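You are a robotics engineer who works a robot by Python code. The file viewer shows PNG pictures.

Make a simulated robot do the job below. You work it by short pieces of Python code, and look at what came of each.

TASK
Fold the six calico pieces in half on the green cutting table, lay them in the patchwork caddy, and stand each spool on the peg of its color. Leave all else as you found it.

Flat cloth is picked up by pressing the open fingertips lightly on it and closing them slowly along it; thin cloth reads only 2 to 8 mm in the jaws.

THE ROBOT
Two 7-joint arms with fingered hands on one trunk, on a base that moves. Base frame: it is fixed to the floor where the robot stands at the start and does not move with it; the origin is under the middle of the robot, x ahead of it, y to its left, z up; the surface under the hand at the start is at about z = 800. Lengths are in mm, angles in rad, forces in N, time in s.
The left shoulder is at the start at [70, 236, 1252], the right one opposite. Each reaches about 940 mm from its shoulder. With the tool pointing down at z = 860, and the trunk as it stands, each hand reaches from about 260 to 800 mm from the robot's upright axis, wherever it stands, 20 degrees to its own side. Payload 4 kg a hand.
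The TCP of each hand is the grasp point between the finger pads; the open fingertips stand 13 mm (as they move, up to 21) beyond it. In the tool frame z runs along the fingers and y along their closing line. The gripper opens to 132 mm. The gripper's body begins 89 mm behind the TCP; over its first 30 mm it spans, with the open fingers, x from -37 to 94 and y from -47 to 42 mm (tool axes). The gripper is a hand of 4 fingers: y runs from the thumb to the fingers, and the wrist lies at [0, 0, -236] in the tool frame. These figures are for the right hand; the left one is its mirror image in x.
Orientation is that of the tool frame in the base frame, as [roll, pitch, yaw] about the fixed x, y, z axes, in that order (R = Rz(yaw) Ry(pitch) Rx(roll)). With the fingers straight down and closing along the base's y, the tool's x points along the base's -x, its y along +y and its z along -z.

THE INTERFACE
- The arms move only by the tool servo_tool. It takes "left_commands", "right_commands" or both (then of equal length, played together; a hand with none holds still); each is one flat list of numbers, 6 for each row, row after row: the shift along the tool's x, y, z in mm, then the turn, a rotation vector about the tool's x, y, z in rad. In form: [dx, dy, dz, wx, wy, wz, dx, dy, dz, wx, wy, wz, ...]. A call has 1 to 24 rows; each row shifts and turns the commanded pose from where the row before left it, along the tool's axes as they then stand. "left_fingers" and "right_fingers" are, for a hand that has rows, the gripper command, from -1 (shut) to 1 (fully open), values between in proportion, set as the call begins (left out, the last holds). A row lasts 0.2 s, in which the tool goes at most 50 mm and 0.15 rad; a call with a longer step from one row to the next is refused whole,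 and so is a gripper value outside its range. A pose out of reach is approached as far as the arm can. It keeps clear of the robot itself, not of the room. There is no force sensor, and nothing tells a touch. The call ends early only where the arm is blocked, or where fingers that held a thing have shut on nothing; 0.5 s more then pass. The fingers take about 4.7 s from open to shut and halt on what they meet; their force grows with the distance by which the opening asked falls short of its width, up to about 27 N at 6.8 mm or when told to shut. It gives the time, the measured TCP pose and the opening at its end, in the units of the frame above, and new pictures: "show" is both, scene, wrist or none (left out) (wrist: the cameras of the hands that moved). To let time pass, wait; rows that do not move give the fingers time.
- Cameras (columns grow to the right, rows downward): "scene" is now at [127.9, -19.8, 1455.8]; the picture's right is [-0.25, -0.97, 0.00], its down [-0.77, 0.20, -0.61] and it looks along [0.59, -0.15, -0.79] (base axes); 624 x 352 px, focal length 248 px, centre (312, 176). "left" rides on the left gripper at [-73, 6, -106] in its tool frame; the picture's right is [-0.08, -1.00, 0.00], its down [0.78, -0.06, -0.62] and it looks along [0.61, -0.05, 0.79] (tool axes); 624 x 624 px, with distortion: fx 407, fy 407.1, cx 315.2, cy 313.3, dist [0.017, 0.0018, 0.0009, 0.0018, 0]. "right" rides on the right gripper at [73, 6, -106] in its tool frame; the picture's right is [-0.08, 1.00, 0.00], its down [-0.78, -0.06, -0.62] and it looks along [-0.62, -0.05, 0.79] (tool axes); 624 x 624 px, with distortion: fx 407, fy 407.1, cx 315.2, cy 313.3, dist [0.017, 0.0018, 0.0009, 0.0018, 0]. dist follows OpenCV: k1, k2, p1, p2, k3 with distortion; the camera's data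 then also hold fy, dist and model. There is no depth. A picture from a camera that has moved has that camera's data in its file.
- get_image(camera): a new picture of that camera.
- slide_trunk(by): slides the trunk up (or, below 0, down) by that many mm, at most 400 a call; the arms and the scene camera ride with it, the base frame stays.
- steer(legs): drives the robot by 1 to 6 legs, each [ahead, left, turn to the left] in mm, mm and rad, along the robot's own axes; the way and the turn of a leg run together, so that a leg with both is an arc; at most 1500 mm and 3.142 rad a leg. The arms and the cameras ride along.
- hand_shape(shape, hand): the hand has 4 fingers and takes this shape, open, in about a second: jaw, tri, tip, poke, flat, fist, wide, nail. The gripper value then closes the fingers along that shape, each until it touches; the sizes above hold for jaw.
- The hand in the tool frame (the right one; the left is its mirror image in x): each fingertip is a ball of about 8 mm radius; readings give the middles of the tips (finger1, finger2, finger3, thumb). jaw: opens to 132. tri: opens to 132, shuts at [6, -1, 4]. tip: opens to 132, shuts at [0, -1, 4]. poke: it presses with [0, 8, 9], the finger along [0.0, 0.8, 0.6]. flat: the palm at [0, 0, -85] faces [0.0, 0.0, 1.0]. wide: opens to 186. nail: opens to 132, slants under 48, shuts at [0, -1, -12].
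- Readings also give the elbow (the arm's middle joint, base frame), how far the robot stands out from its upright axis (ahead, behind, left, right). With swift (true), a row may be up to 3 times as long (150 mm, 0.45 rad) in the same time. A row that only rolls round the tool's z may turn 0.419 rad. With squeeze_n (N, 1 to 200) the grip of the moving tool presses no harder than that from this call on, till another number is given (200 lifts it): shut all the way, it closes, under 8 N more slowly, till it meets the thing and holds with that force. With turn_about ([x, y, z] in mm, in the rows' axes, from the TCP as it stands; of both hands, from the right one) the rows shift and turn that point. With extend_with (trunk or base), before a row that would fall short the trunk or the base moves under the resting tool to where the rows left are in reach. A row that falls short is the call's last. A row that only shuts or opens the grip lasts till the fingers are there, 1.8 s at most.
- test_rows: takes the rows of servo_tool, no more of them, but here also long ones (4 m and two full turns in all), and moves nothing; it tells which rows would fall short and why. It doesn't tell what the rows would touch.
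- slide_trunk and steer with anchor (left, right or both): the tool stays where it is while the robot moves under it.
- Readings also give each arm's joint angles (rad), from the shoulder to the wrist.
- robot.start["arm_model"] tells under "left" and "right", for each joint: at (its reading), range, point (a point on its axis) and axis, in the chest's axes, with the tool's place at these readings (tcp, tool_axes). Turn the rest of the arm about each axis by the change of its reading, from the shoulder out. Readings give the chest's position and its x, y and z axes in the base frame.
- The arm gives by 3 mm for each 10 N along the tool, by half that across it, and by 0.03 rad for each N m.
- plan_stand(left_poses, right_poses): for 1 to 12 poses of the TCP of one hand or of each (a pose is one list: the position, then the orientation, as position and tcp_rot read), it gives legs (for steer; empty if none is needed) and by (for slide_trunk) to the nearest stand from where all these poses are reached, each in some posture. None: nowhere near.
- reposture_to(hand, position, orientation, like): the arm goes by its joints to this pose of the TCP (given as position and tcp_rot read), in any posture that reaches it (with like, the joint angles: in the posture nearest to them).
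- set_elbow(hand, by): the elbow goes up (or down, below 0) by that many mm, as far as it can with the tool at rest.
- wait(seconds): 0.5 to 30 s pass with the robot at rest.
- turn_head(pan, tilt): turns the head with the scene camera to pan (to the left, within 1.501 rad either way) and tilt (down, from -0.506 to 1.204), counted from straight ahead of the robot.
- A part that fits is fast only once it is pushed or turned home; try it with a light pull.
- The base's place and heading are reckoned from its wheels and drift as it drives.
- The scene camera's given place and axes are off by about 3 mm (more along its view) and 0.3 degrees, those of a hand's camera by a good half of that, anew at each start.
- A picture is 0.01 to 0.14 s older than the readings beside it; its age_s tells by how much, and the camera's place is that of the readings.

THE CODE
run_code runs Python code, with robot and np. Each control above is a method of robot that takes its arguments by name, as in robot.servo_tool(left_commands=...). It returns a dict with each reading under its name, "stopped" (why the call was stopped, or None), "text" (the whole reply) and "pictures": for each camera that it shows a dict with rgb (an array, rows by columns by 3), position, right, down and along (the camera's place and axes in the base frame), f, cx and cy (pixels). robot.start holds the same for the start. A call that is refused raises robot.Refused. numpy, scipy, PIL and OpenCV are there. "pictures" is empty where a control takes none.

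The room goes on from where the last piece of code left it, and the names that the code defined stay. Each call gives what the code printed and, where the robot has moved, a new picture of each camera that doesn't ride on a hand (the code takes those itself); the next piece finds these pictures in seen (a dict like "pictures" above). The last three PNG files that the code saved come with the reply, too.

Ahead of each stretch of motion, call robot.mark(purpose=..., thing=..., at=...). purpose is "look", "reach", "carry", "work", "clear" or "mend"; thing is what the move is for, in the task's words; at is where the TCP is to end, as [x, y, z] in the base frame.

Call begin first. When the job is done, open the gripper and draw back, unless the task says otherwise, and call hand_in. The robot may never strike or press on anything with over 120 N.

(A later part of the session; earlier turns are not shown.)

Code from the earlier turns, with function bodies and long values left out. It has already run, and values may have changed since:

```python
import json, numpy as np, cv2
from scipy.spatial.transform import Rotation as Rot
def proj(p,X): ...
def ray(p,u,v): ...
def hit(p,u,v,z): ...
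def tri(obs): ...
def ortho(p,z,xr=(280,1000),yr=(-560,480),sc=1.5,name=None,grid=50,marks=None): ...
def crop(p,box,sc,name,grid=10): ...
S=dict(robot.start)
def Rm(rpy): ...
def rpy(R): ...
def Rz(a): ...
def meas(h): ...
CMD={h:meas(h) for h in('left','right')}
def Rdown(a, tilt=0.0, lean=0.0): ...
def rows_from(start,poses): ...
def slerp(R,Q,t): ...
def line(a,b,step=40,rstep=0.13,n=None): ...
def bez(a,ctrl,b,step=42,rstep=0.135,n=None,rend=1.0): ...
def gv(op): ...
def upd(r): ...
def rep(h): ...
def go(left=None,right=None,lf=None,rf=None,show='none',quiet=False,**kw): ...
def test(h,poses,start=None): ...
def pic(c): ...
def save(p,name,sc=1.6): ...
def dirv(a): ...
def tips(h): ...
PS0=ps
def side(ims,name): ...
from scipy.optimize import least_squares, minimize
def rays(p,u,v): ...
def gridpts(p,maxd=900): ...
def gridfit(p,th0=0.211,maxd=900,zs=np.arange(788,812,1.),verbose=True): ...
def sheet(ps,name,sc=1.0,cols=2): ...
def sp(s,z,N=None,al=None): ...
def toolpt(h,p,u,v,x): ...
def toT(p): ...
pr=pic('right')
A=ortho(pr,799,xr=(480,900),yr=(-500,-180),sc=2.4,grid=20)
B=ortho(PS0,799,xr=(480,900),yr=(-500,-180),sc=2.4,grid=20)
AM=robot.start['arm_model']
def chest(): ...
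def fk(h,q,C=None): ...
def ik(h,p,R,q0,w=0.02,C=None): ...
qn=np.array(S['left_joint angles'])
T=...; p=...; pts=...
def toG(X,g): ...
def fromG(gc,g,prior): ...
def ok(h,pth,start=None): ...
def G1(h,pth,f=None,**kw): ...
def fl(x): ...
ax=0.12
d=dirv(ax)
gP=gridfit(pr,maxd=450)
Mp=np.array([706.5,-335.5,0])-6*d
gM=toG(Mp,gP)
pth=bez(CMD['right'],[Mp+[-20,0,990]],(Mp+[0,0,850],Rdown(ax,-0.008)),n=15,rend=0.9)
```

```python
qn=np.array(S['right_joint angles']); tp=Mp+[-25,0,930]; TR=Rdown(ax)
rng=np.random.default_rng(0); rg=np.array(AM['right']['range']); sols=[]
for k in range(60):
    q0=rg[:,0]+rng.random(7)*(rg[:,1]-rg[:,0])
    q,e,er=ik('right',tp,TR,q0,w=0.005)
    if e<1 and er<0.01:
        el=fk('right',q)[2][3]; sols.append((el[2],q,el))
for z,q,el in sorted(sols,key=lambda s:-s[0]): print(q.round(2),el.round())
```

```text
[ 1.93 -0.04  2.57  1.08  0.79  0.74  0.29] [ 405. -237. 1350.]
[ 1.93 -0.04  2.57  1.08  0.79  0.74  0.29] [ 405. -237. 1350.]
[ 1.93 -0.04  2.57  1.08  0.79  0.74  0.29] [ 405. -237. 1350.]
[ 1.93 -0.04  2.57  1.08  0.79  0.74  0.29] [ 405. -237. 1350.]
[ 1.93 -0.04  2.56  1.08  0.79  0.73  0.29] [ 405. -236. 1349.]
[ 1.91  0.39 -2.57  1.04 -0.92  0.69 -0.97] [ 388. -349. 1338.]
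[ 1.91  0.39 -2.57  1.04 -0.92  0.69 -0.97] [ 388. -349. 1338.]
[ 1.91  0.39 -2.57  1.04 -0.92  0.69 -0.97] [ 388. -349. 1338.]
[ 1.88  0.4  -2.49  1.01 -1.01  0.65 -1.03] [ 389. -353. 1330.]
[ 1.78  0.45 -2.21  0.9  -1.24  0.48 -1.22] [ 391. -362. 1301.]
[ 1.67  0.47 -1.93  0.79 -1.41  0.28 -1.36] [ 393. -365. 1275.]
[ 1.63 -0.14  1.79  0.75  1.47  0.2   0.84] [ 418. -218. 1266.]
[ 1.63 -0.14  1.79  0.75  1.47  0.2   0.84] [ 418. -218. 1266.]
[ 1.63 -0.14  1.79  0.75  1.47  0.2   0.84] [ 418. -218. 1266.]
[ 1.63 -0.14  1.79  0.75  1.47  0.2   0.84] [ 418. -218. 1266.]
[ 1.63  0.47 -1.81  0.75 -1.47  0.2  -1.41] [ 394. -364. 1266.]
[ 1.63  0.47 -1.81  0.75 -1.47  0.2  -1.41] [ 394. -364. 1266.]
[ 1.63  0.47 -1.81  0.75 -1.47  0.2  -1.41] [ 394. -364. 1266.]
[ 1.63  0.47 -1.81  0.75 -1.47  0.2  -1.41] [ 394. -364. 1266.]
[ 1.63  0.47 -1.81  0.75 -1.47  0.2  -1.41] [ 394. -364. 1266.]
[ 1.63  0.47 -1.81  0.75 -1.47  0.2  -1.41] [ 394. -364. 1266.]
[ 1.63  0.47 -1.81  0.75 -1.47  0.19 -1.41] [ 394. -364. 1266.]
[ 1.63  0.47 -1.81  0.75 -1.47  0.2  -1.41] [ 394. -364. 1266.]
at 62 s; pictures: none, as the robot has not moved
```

```python
tp=np.array([660,-340,965.]); TR=Rdown(ax)
q,e,er=ik('right',tp,TR,np.array([1.9,0.55,-2.15,1.15,-1.25,0.4,-1.1])); print(q,e)
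for t in np.linspace(0,1,7):
    p,T,pts=fk('right',qn+(q-qn)*t); print(round(t,2),p.round(),T[:,2].round(2),pts[3].round())
robot.mark(purpose='reach',thing='purple calico piece',at=fl(Mp+[0,0,809]))
try:
    r=robot.reposture_to(hand='right',position=fl(tp),orientation=[float(x) for x in rpy(TR)],like=[float(x) for x in q])
    upd(r); CMD['right']=(tp,TR); rep('right'); print(S['right_elbow'])
    pth=bez(CMD['right'],[Mp+[-5,0,930]],(Mp+[0,0,850],Rdown(ax,-0.008)),n=10)
    r=G1('right',pth,64,squeeze_n=20)
    pr2=pic('right'); g=gridfit(pr2,maxd=400); print(fromG(gM,g,Mp))
    A=ortho(pr2,g[0]+3,xr=(540,880),yr=(-470,-200),sc=2.8,grid=20,marks=list(tips('right'))); B=ortho(pr,gP[0]+3,xr=(540,880),yr=(-470,-200),sc=2.8,grid=20,marks=[Mp])
    side([A,B],'o1.png'); save(pr2,'right.png')
except robot.Refused as e: print('refused',e)
```

```text
[ 1.872  0.511 -2.21   1.033 -1.278  0.473 -1.184] 0.0068602742423238845
0.0 [ 497. -360. 1030.] [-0. -0. -1.] [ 244. -460. 1453.]
0.17 [ 465. -526. 1043.] [ 0.14  0.1  -0.99] [ 134. -538. 1413.]
0.33 [ 425. -564.  958.] [ 0.21  0.3  -0.93] [  86. -578. 1312.]
0.5 [ 444. -484.  861.] [ 0.16  0.52 -0.84] [ 124. -577. 1212.]
0.67 [ 498. -369.  821.] [ 0.    0.59 -0.81] [ 223. -537. 1173.]
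0.83 [ 567. -309.  847.] [-0.11  0.41 -0.9 ] [ 326. -469. 1218.]
1.0 [ 660. -340.  965.] [ 0. -0. -1.] [ 377. -382. 1329.]
right t 69.2 pos [ 659.9 -340.3  965.1] err [-0.1 -0.3  0.1] roterr [-0.003 -0.004 -0.003] open 132.0 stopped None
   tips [[23.8, 73.8, 5.2], [-0.8, 74.3, 4.8], [-23.0, 74.1, 5.3], [0.7, -74.7, 3.6]] q [1.881, 0.536, -2.185, 1.075, -1.288, 0.442, -1.168]
[371.9, -391.0, 1331.0]
right t 72.2 pos [ 700.  -336.1  850.1] err [-0.5  0.1  0.1] roterr [ 0.002 -0.     0.001] open 64.2 stopped None
   tips [[23.4, 39.8, 5.4], [0.1, 39.4, 4.9], [-22.1, 39.5, 5.0], [0.4, -41.6, 3.3]] q [1.588, 0.295, -2.314, 0.59, -1.121, 0.607, -1.262]
n 2107 z,th,u0,v0 [797.835   0.204  16.041 -20.548] med res 0.5
[ 697.668 -336.229    0.   ]
at 72 s; pictures: scene, o1.png, right.png
```

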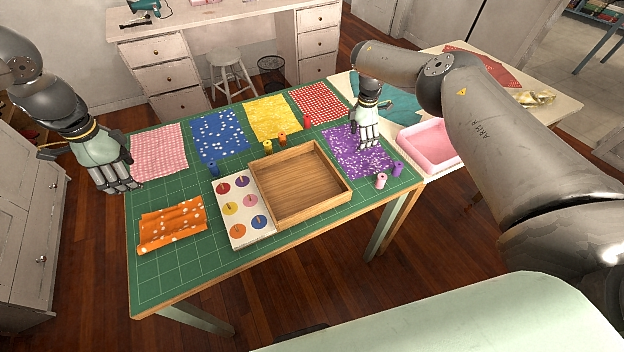

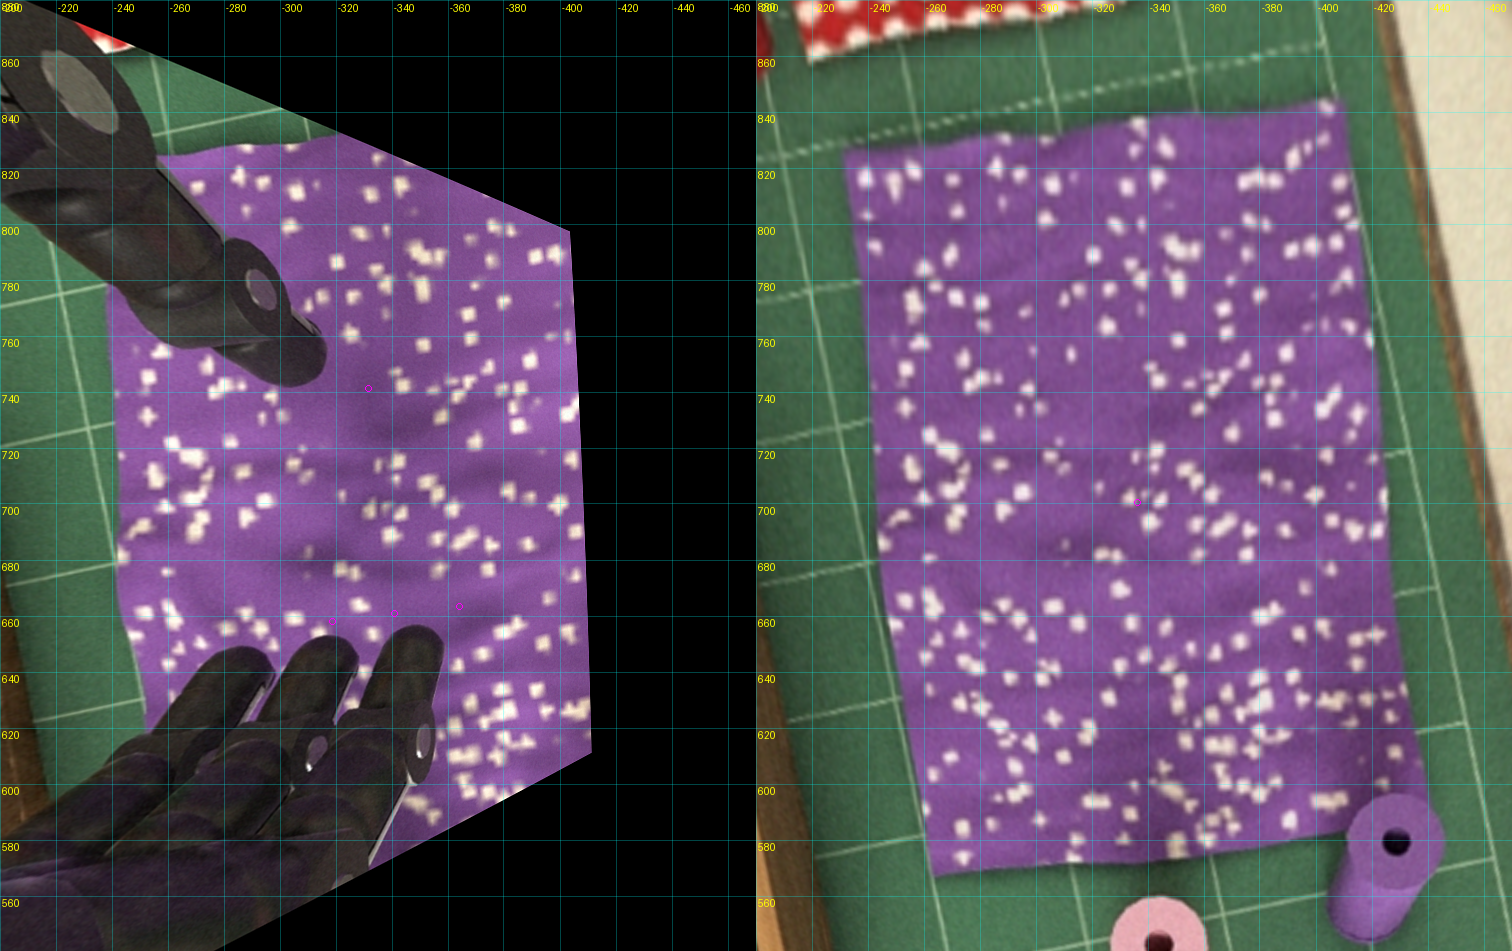

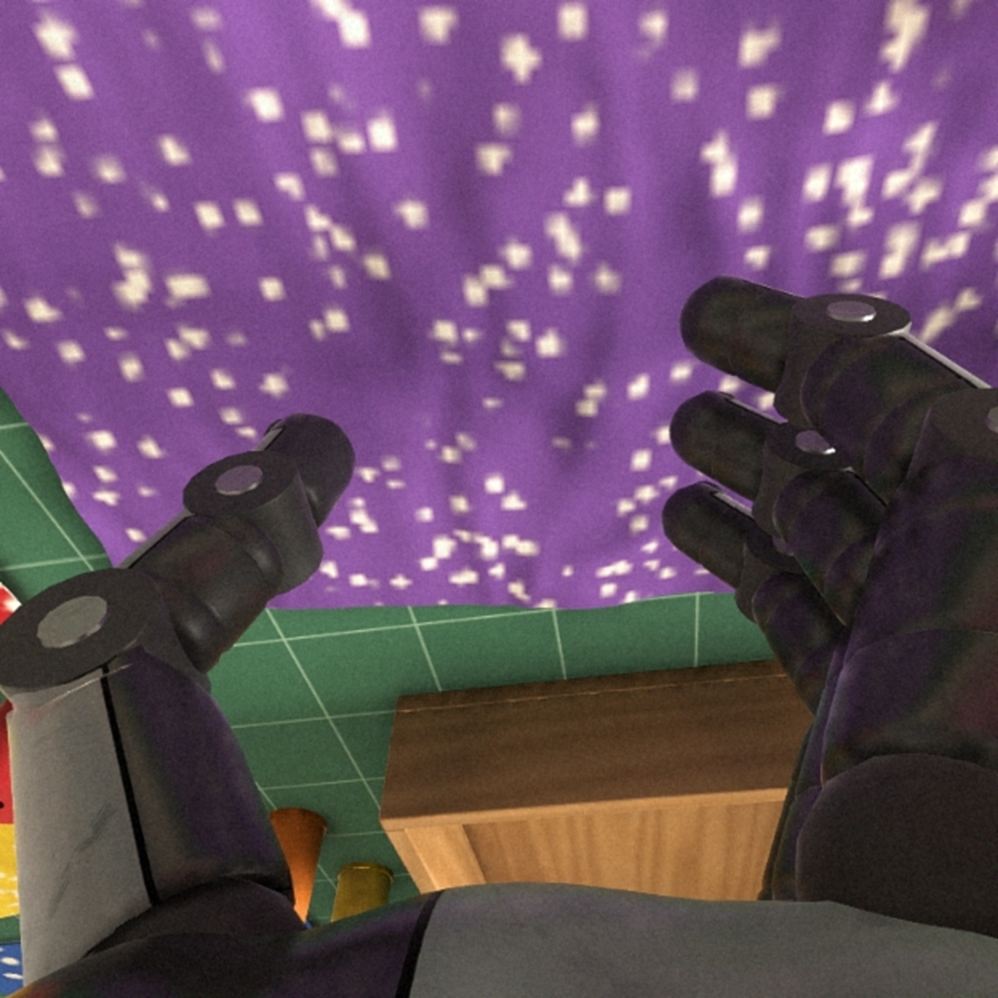

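```python
def pinch(h,M,ax,zt,look=True):
    R=Rdown(ax,-0.008); M=np.array([M[0],M[1],0.]); zc=zt+16.2
    G1(h,[(M+[0,0,z],R) for z in (zc+18,zc+7,zc,zc-3.2)])
    ims=[pic(h)]
    robot.mark(purpose='work',thing=THING,at=fl(M+[0,0,zc]))
    go(**{h:[CMD[h]],h[0]+'f':42},squeeze_n=20); ims.append(pic(h))
    go(**{h:[(M+[0,0,zc+z],R) for z in (-1.2,-0.2,0.3,0.8,0.8,0.8,0.8)],h[0]+'f':0},squeeze_n=6); ims.append(pic(h))
    sheet(ims,h+'.png',0.95,3)
    return ims
THING='purple calico piece'
Mp=np.array([693,-336.5,0.])
ims=pinch('right',Mp,ax,797.8)
```

```text
right t 73.5 pos [ 692.5 -336.6  813.8] err [-0.5 -0.1  3. ] roterr [-0.002  0.003 -0.001] open 64.5 stopped None
   tips [[23.4, 39.8, 5.4], [0.1, 39.4, 4.9], [-22.1, 39.5, 5.0], [0.4, -41.6, 3.3]] q [1.52, 0.284, -2.316, 0.557, -1.072, 0.593, -1.246]
STOPPED stopped in row 1 (right hand): the held thing left the tool; the commanded pose is now the measured one
time: 75.3
left_position: [600.1, 330.5, 979.9]
left_tcp_rot: [-3.039, 0.002, -1.473]
left_opening: 63.2
left_shape: jaw
left_fingertips: [[-23.2, 40.4, 4.9], [-0.3, 40.0, 5.7], [23.3, 41.1, 5.9], [0.2, -41.4, 4.5]]
left_joint angles: [1.976, 0.794, -2.08, 1.571, -1.285, 0.199, -0.721]
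left_elbow: [318.1, 464.0, 1342.1]
right_position: [693.4, -337.0, 814.7]
right_tcp_rot: [3.131, 0.0, -1.452]
right_opening: 42.2
right_shape: jaw
right_fingertips: [[23.3, 29.7, 4.7], [-0.3, 28.8, 6.2], [-24.0, 29.4, 5.0], [-0.1, -31.1, 3.8]]
right_joint angles: [1.522, 0.288, -2.313, 0.56, -1.072, 0.592, -1.246]
right_elbow: [408.0, -311.9, 1215.0]
right joints allow a turn about the tool's z of: [4.363, -1.92]
trunk travel left (down, up): [-732.0, 208.0]
robot x, y, heading: [-2.4, 2.2, -0.002]
stands out: [770.0, 290.0, 540.0, 440.0]
chest position: [5.6, 0.9, 1252.0]
chest axes: [[1.0, 0.0002, -0.0043], [-0.0002, 1.0, -0.0006], [0.0043, 0.0006, 1.0]]
head pan, tilt: [-0.251, 0.911]
stopped in row 1 (right hand): the held thing left the tool; the commanded pose is now the measured one
right t 75.3 pos [ 693.4 -337.   814.7] err [ 0.4 -0.5  3.9] roterr [-0.     0.003 -0.001] open 42.2 stopped stopped in row 1 (right hand): the held thing left the tool; the commanded pose is now the measured one
   tips [[23.3, 29.7, 4.7], [-0.3, 28.8, 6.2], [-24.0, 29.4, 5.0], [-0.1, -31.1, 3.8]] q [1.522, 0.288, -2.313, 0.56, -1.072, 0.592, -1.246]
right t 77.2 pos [ 693.3 -337.1  817.9] err [ 0.3 -0.6  3.1] roterr [-0.     0.003 -0.   ] open 0.0 stopped None
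   tips [[23.5, 7.5, 5.0], [0.4, 6.0, 6.6], [-23.4, 5.4, 6.1], [0.1, -9.9, 5.0]] q [1.532, 0.298, -2.302, 0.579, -1.077, 0.579, -1.246]
at 77 s; pictures: scene, right.png
```

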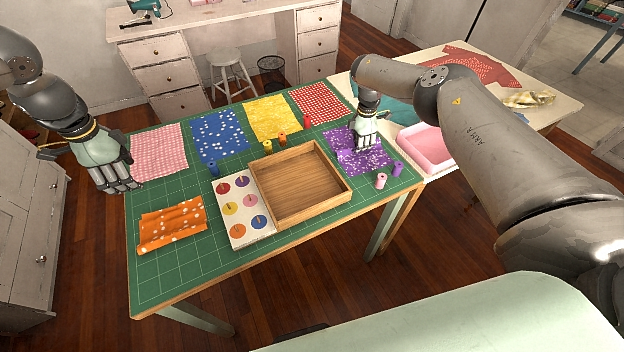

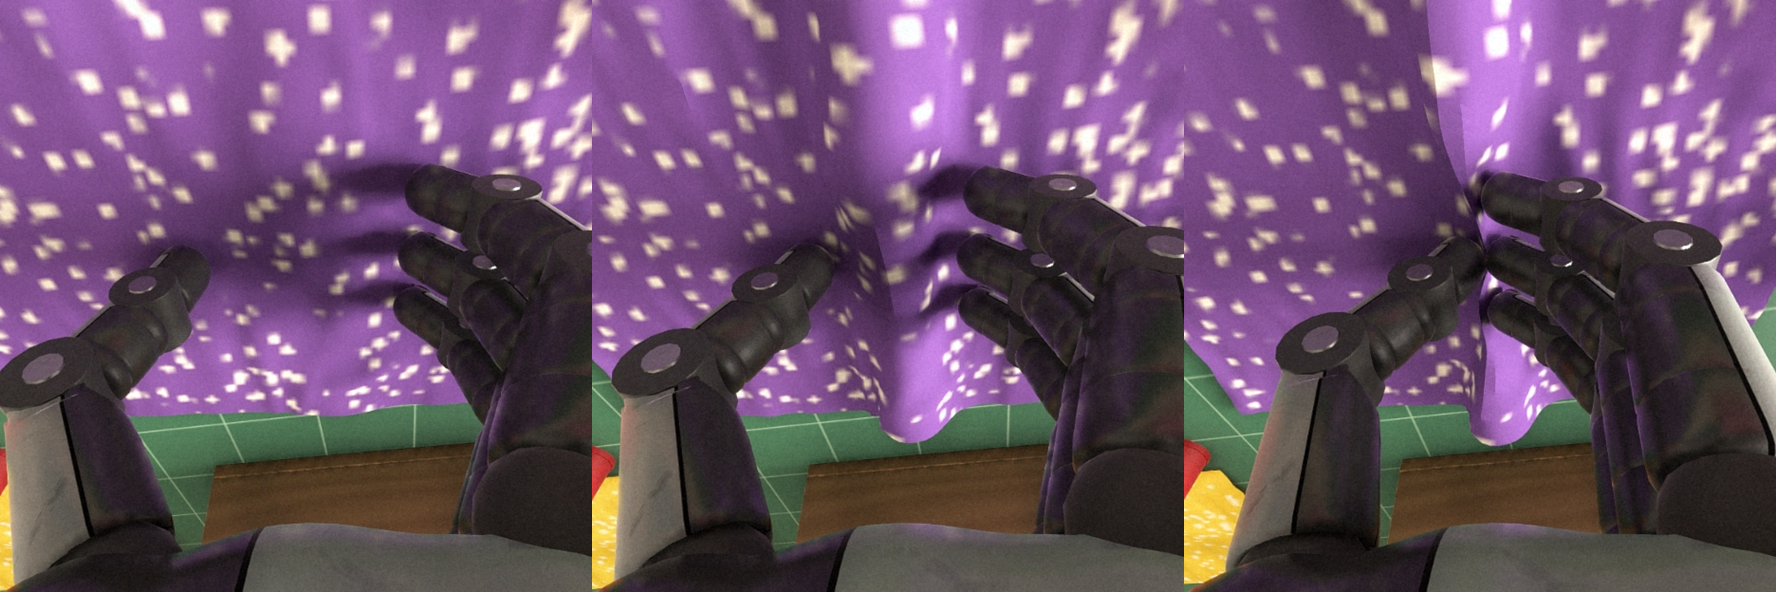

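```python
CMD['right']=(CMD['right'][0]+[0.4,-0.5,3.5],CMD['right'][1])
_go=go
def go(left=None,right=None,**kw):
    r=_go(left=left,right=right,**kw)
    if r['stopped'] and 'measured one' in r['stopped']:
        for h,x in(('left',left),('right',right)):
            if x: CMD[h]=meas(h)
    return r
p=pic('right'); crop(p,(160,100,480,500),3,'right.png',grid=0)
```

```text
at 78 s; pictures: right.png
```

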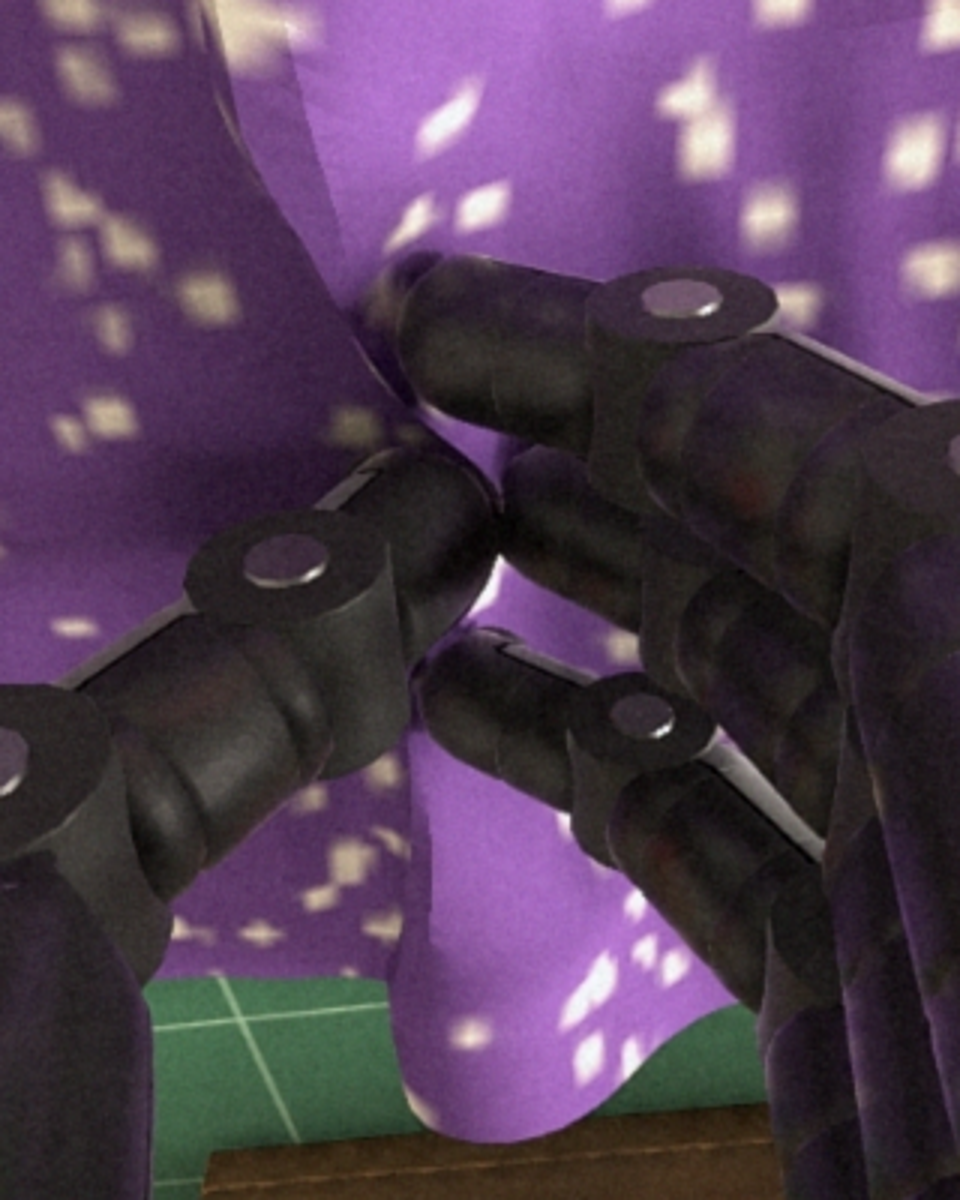

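```python
R=Rdown(ax,-0.008); zc=814.0
robot.mark(purpose='mend',thing=THING,at=fl(Mp+[0,0,zc-3]))
G1('right',[(Mp+[0,0,z],R) for z in (823,825,825,825,824,821,816,zc-2,zc-3.2)],46,squeeze_n=20)
ims=[pic('right')]
robot.mark(purpose='work',thing=THING,at=fl(Mp+[0,0,zc]))
go(right=[(Mp+[0,0,zc-3.2],R)],rf=18); ims.append(pic('right'))
sheet(ims,'right.png',1.3,2)
```

```text
right t 80.1 pos [ 692.4 -336.5  814.3] err [-0.6  0.   3.5] roterr [-0.     0.001 -0.001] open 46.0 stopped None
   tips [[22.7, 31.8, 5.2], [0.3, 30.8, 5.0], [-22.7, 31.3, 5.8], [0.1, -32.7, 4.1]] q [1.522, 0.291, -2.307, 0.567, -1.07, 0.583, -1.244]
right t 81.4 pos [ 691.8 -336.7  811.3] err [-1.2 -0.2  0.5] roterr [-0.003  0.004 -0.001] open 16.0 stopped None
   tips [[22.7, 9.9, 2.3], [-0.2, 13.3, 1.8], [-23.3, 9.3, 2.2], [0.6, -4.8, -2.9]] q [1.518, 0.29, -2.309, 0.565, -1.068, 0.583, -1.243]
at 81 s; pictures: scene, right.png
```

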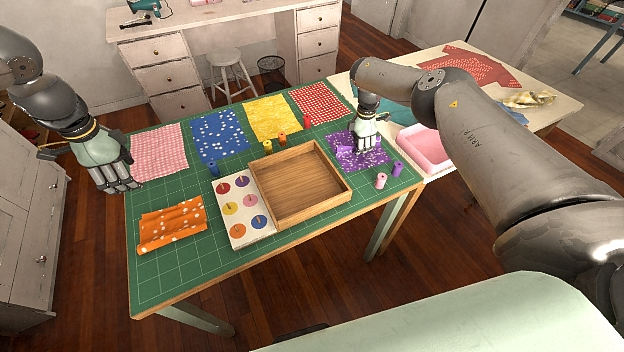

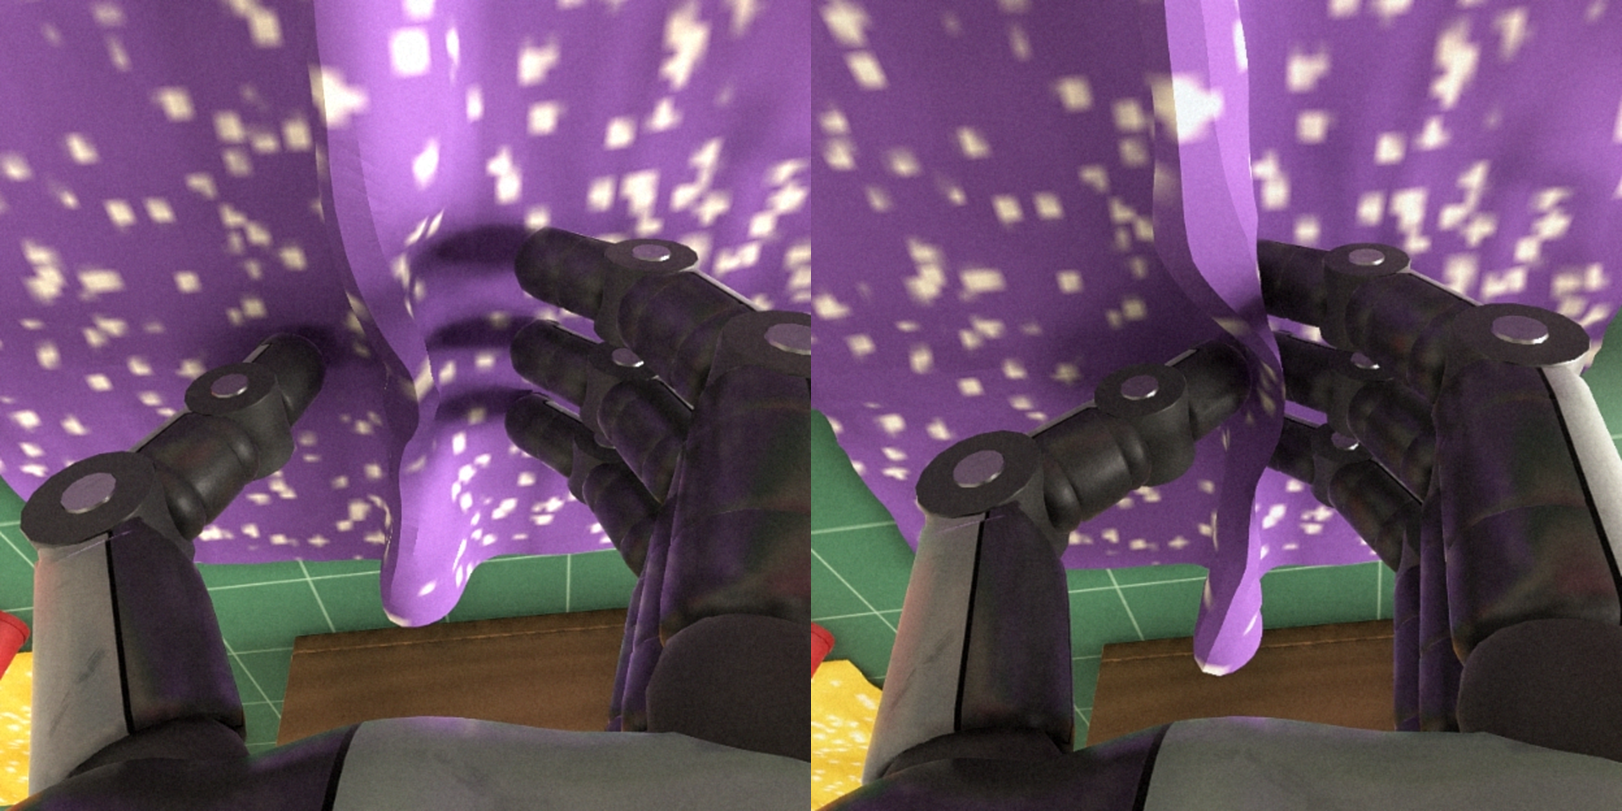

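```python
go(right=[(Mp+[0,0,zc+z],R) for z in (-2.5,-1.5,-0.5,0.5)],rf=0,squeeze_n=6)
ims=[pic('right')]
ax=0.16; d=dirv(ax)
top=Mp+95*d+[0,0,938]
pth=[(Mp+[0,0,822],R)]; pth+=bez(pth[-1],[Mp+[0,0,905]],(top,Rdown(ax,0.45)),n=8)
endp=Mp+5*d+[0,0,826]
lay=bez(pth[-1],[top-5*d+[0,0,-45],top-45*d+[0,0,-105]],(endp,Rdown(ax,0.8)),n=9,rend=0.85)
print(ok('right',pth+lay))
robot.mark(purpose='work',thing=THING,at=fl(endp))
G1('right',pth)
ims.append(pic('right')); sheet(ims,'right.png',1.3,2)
ps=pic('scene'); crop(ps,(290,50,440,200),6,'scene.png')
```

```text
right t 83.5 pos [ 692.4 -336.5  813.7] err [-0.6  0.  -0.8] roterr [-0.     0.003 -0.   ] open 7.0 stopped None
   tips [[22.8, 7.9, 3.2], [-0.1, 10.2, 4.7], [-23.2, 8.3, 3.6], [0.1, -8.3, 1.0]] q [1.524, 0.293, -2.306, 0.571, -1.072, 0.583, -1.244]
True
right t 86.5 pos [ 786.6 -321.1  937.5] err [-0.2  0.3 -0.5] roterr [ 0.001  0.006 -0.006] open 3.0 stopped None
   tips [[22.6, 5.7, 4.8], [-0.1, 10.2, 4.7], [-23.1, 4.9, 3.8], [-0.3, -8.1, 1.8]] q [1.717, 0.576, -2.039, 1.009, -0.867, 0.155, -1.176]
at 87 s; pictures: scene, right.png, scene.png
```

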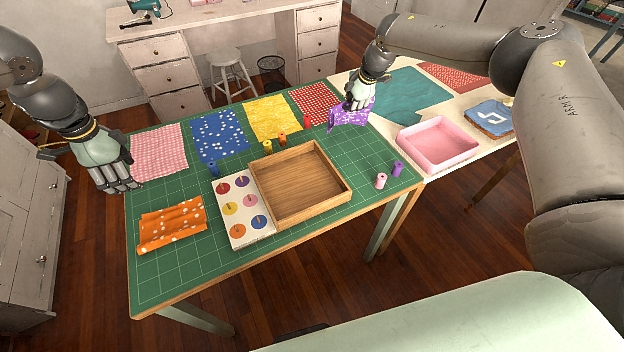

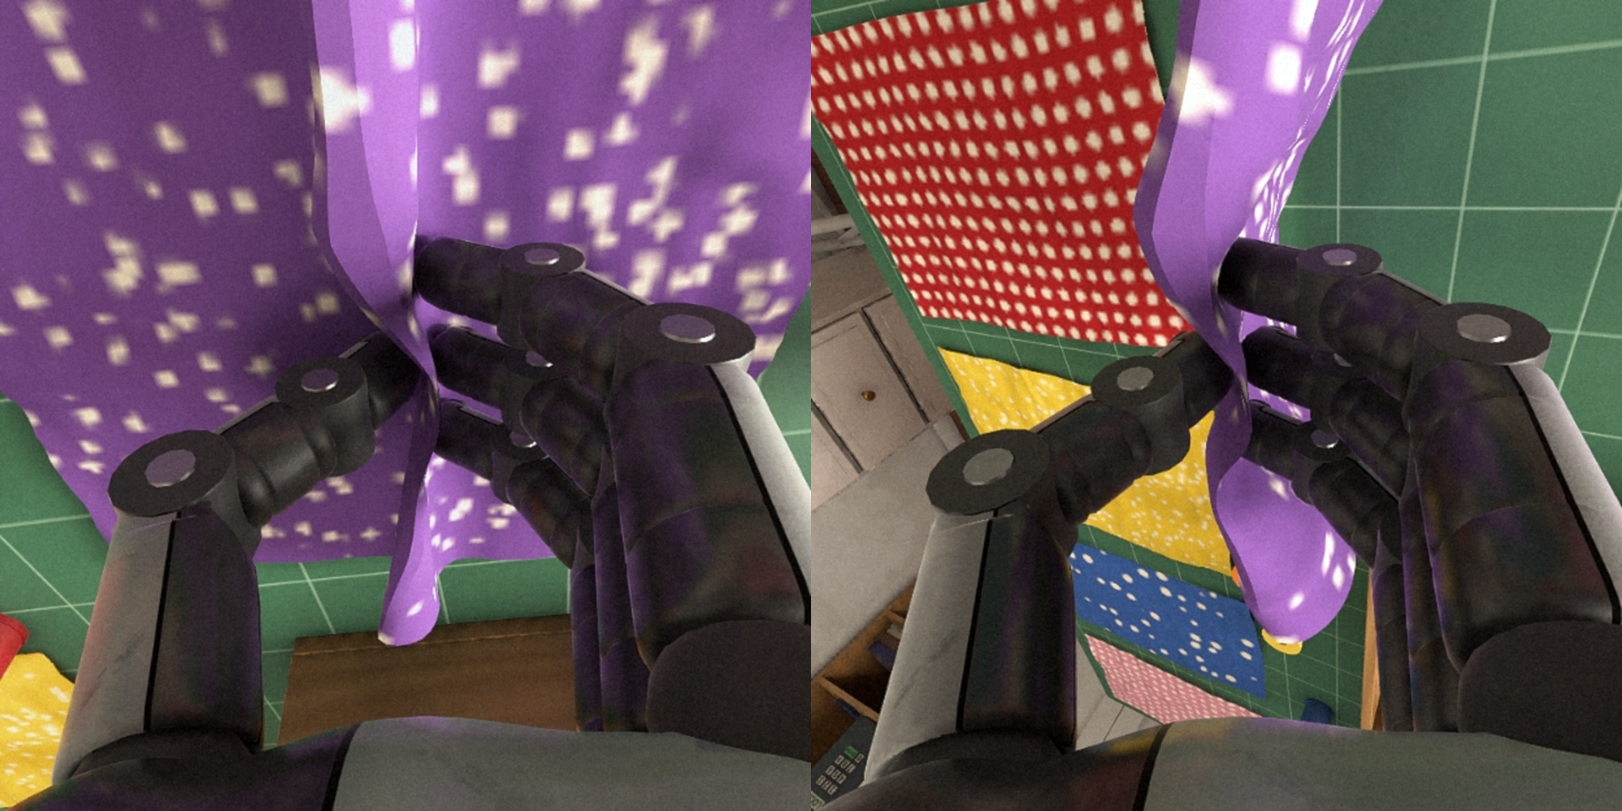

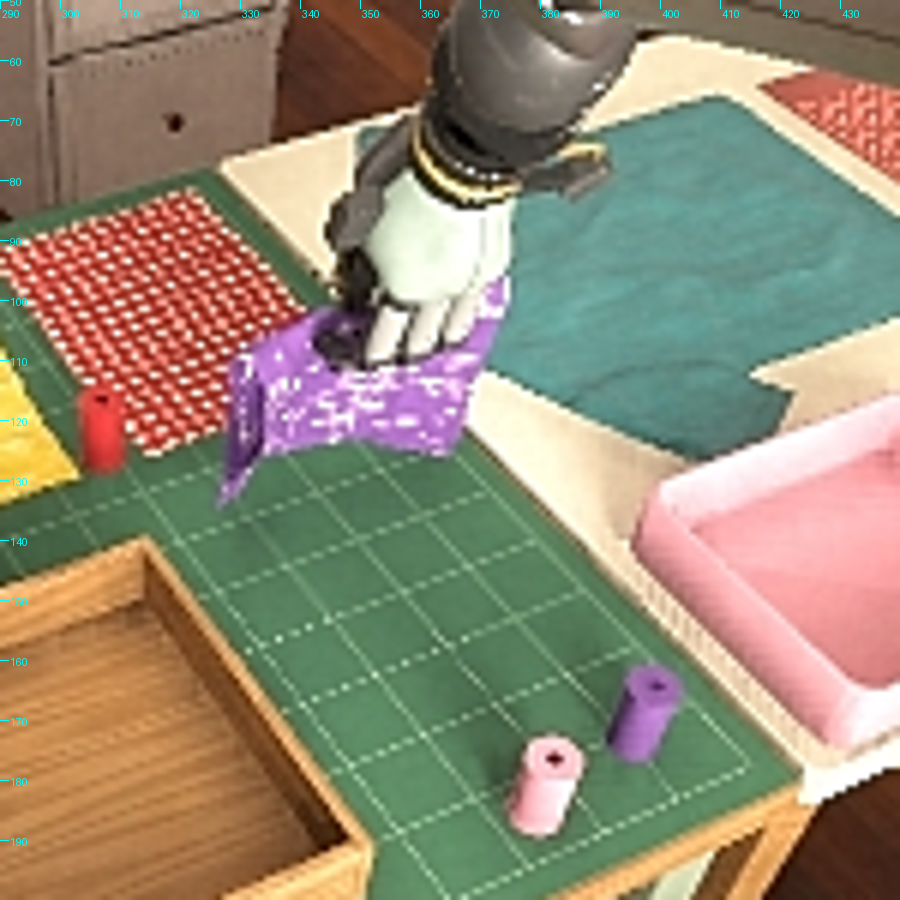

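```python
endp=Mp-22*d+[0,0,827]
lay=bez(CMD['right'],[top-5*d+[0,0,-45],top-55*d+[0,0,-105]],(endp,Rdown(ax,0.8)),n=11,rend=0.85)
robot.mark(purpose='work',thing=THING,at=fl(endp))
G1('right',lay)
ims=[pic('right')]; sheet(ims,'right.png',1.3,1)
ps=pic('scene'); crop(ps,(290,80,440,230),6,'scene.png'); print(S['right_elbow'])
```

```text
right t 90.1 pos [ 670.5 -340.2  826.2] err [-0.8 -0.2 -0.8] roterr [0.001 0.003 0.001] open 1.8 stopped None
   tips [[22.4, 4.6, 3.8], [-0.1, 10.2, 4.7], [-23.2, 3.9, 3.8], [-0.3, -8.1, 1.8]] q [1.464, 1.045, -2.114, 1.674, -0.164, -0.396, -1.333]
[264.9, -523.1, 1216.0]
at 90 s; pictures: scene, right.png, scene.png
```

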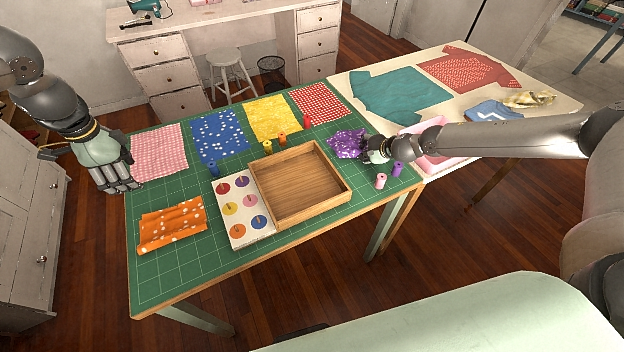

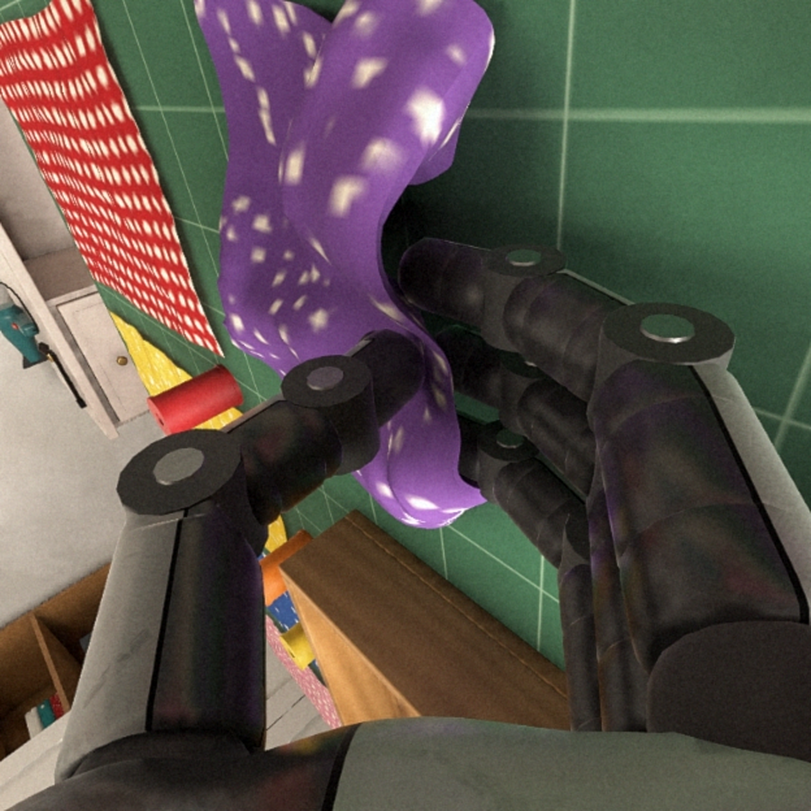

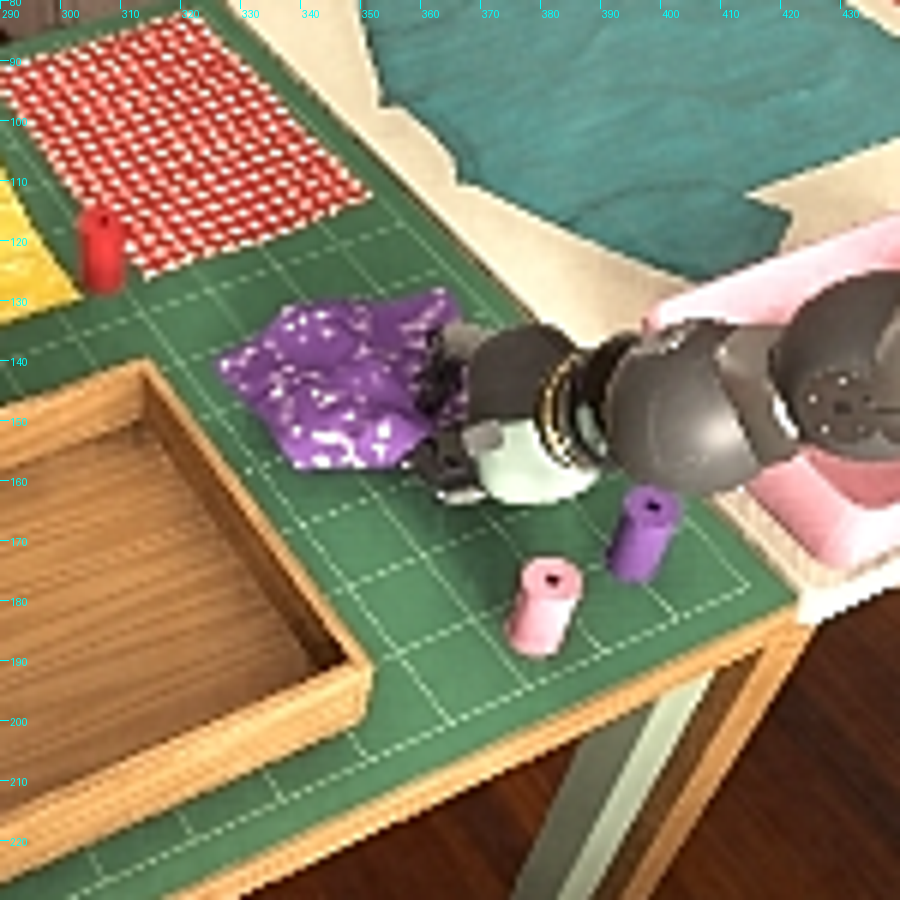

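```python
B=ortho(ps,803,xr=(580,880),yr=(-480,-200),sc=3,name='o1.png',marks=list(tips('right')))
save(ims[0],'right.png',1.8)
```

```text
at 90 s; pictures: o1.png, right.png
```

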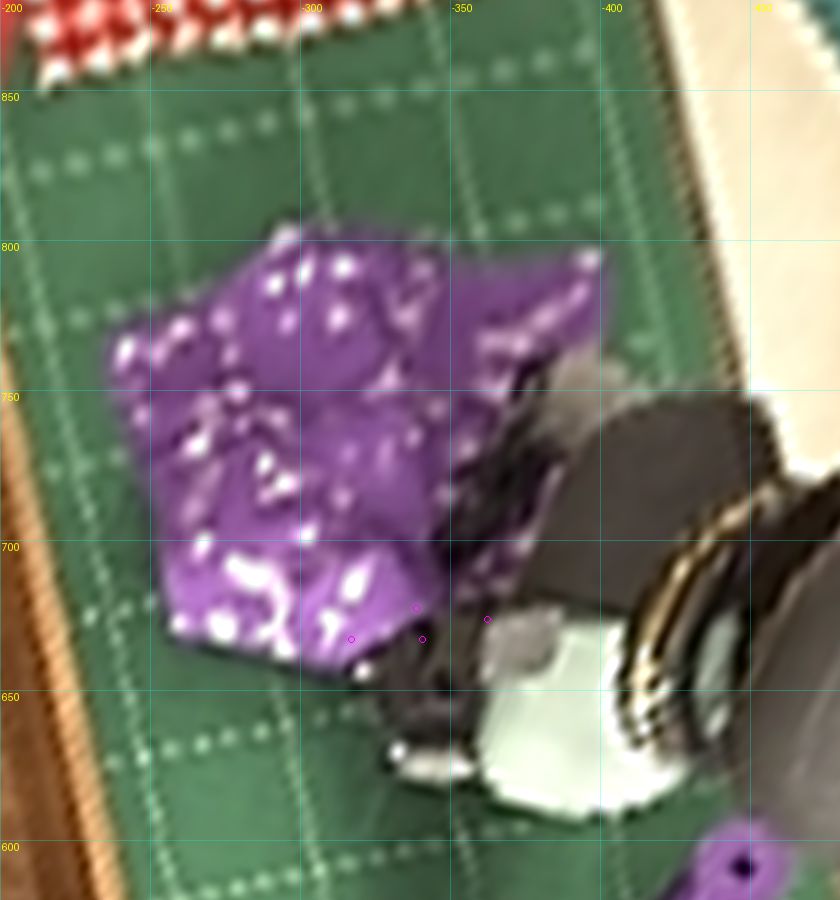

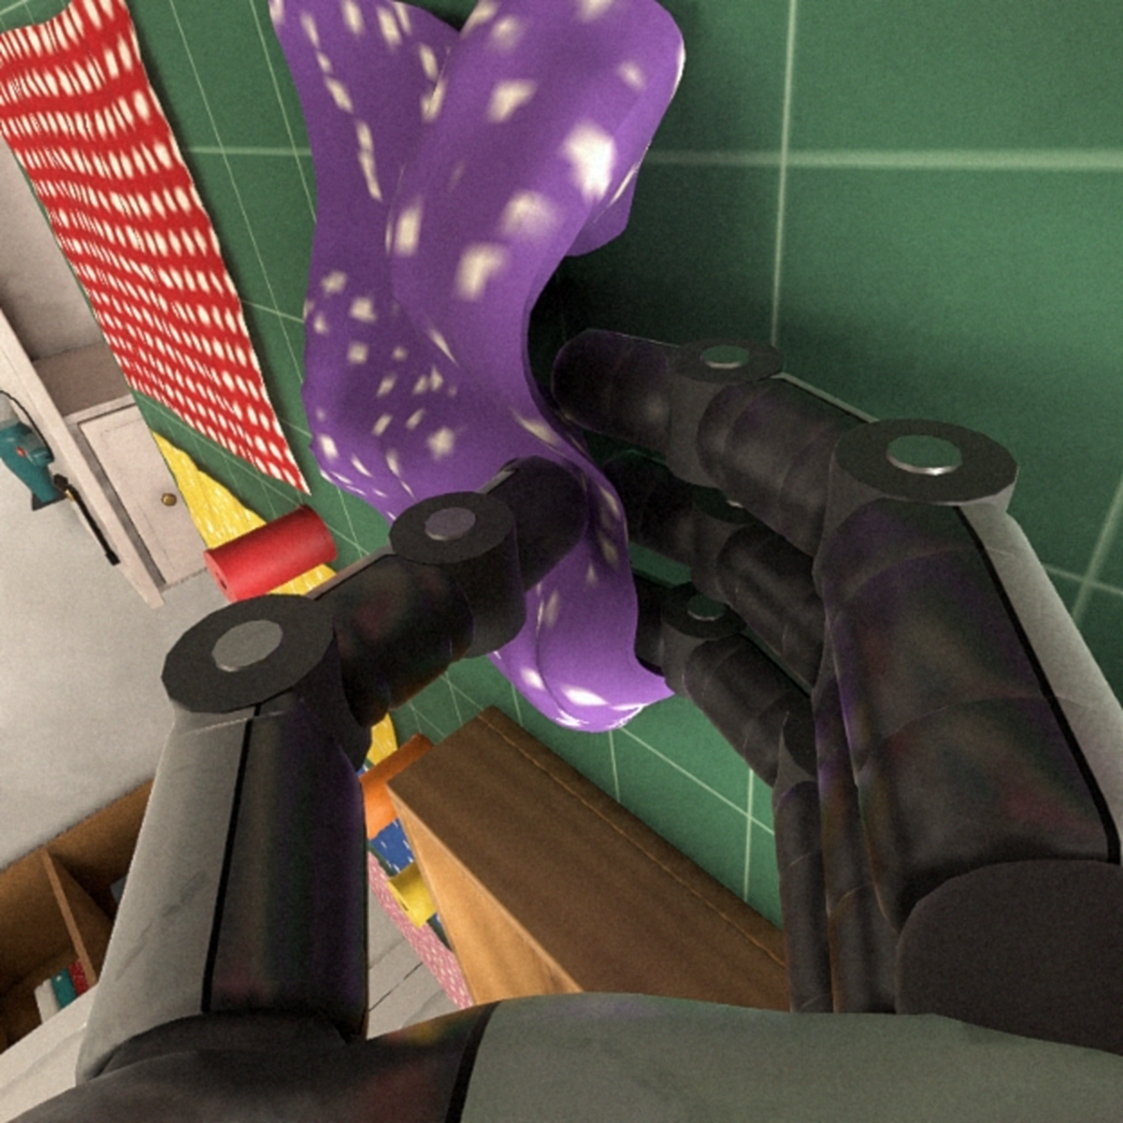

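```python
top=Mp+140*d+[0,0,942]
pth=bez(CMD['right'],[Mp+10*d+[0,0,905],Mp+60*d+[0,0,945]],(top,Rdown(ax,0.45)),n=9)
robot.mark(purpose='mend',thing=THING,at=fl(top))
G1('right',pth,0,squeeze_n=10)
ims=[pic('right')]; sheet(ims,'right.png',1.3,1)
ps=pic('scene'); crop(ps,(280,40,430,190),6,'scene.png')
```

```text
right t 93.1 pos [ 832.  -314.4  940.6] err [ 0.8 -0.2 -1.4] roterr [-0.001  0.006 -0.003] open 0.0 stopped None
   tips [[22.5, 2.0, 3.0], [0.0, 10.7, 5.0], [-23.5, 1.2, 2.8], [-0.1, -6.1, 1.7]] q [1.644, 0.349, -2.079, 0.578, -0.878, 0.351, -1.283]
at 93 s; pictures: scene, right.png, scene.png
```

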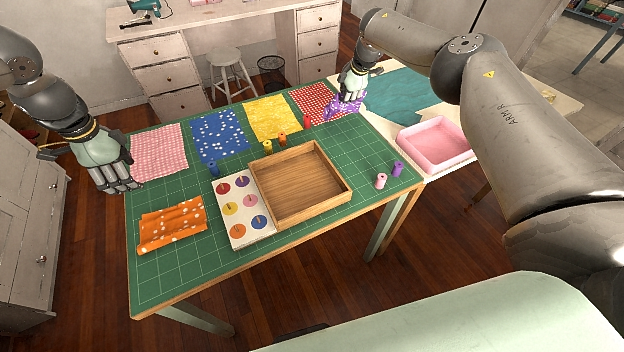

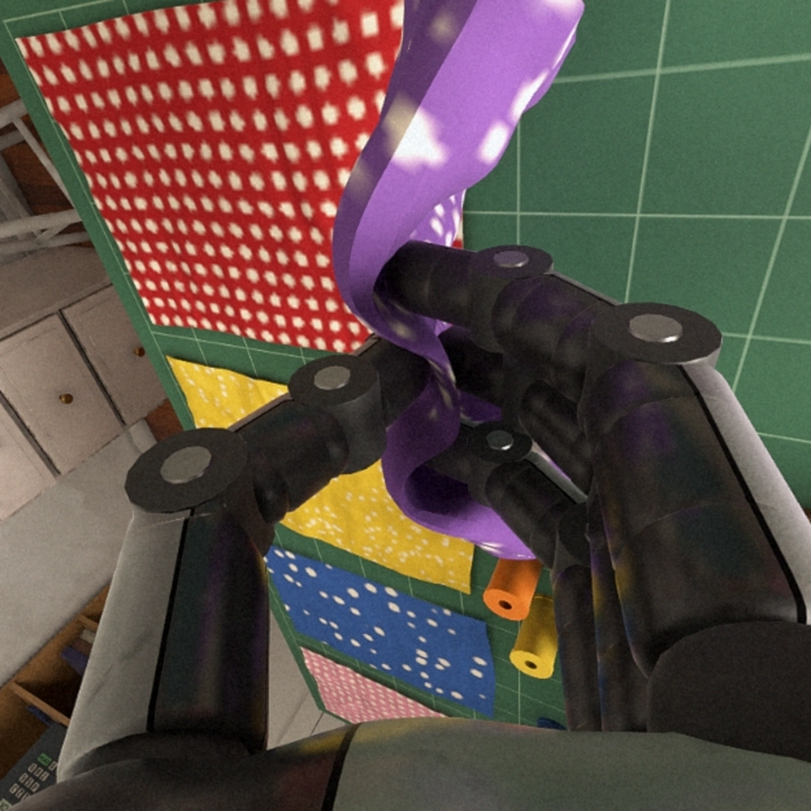

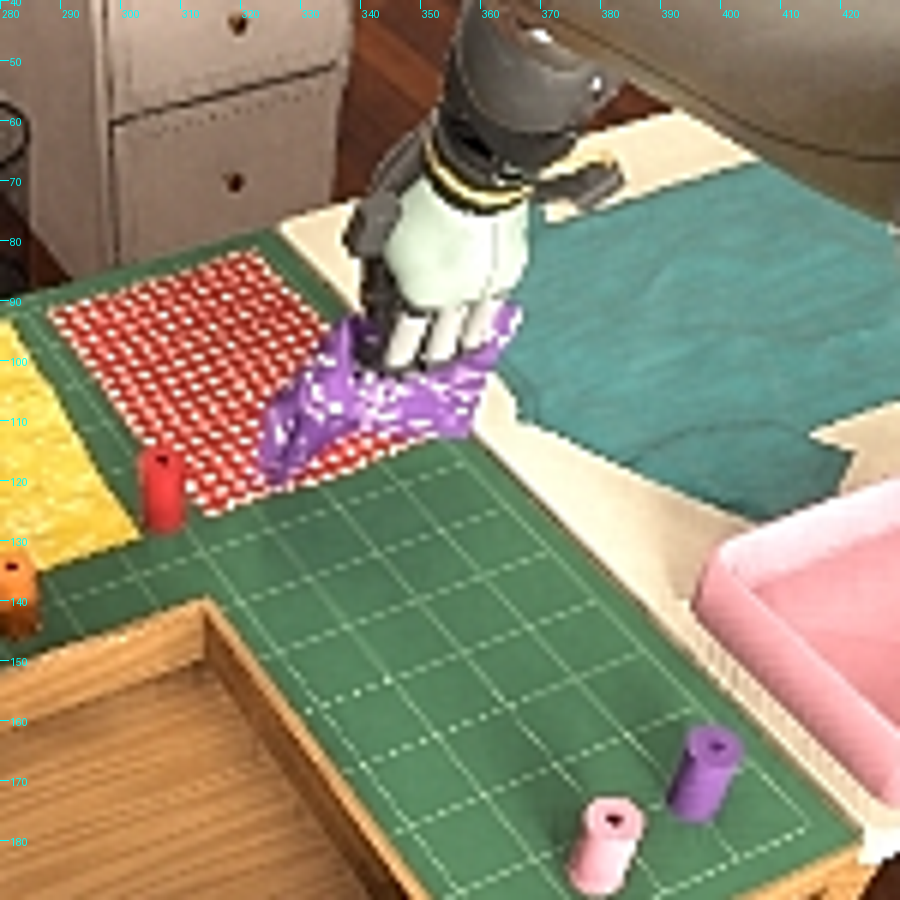

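```python
t0=top.copy(); t0[2]=0
prof=[(10,930,.42),(22,918,.40),(38,906,.38),(56,894,.38),(74,882,.40),(92,869,.44),(110,856,.50),(127,844,.57),(143,833,.64),(156,826,.70),(165,823,.72)]
lay=[(t0-s*d+[0,0,z],Rdown(ax,t)) for s,z,t in prof]
robot.mark(purpose='work',thing=THING,at=fl(lay[-1][0]))
G1('right',lay)
ims=[pic('right')]; sheet(ims,'right.png',1.5,1)
ps=pic('scene'); B=ortho(ps,803,xr=(580,880),yr=(-480,-200),sc=3,name='o1.png',marks=list(tips('right')))
```

```text
right t 96.7 pos [ 668.  -341.1  822.2] err [-0.3 -0.6 -0.8] roterr [0.002 0.003 0.001] open 0.0 stopped None
   tips [[22.5, 2.0, 3.0], [0.0, 10.7, 5.0], [-23.5, 1.2, 2.8], [-0.1, -6.1, 1.7]] q [1.504, 1.019, -2.114, 1.651, -0.29, -0.358, -1.271]
at 97 s; pictures: scene, right.png, o1.png
```

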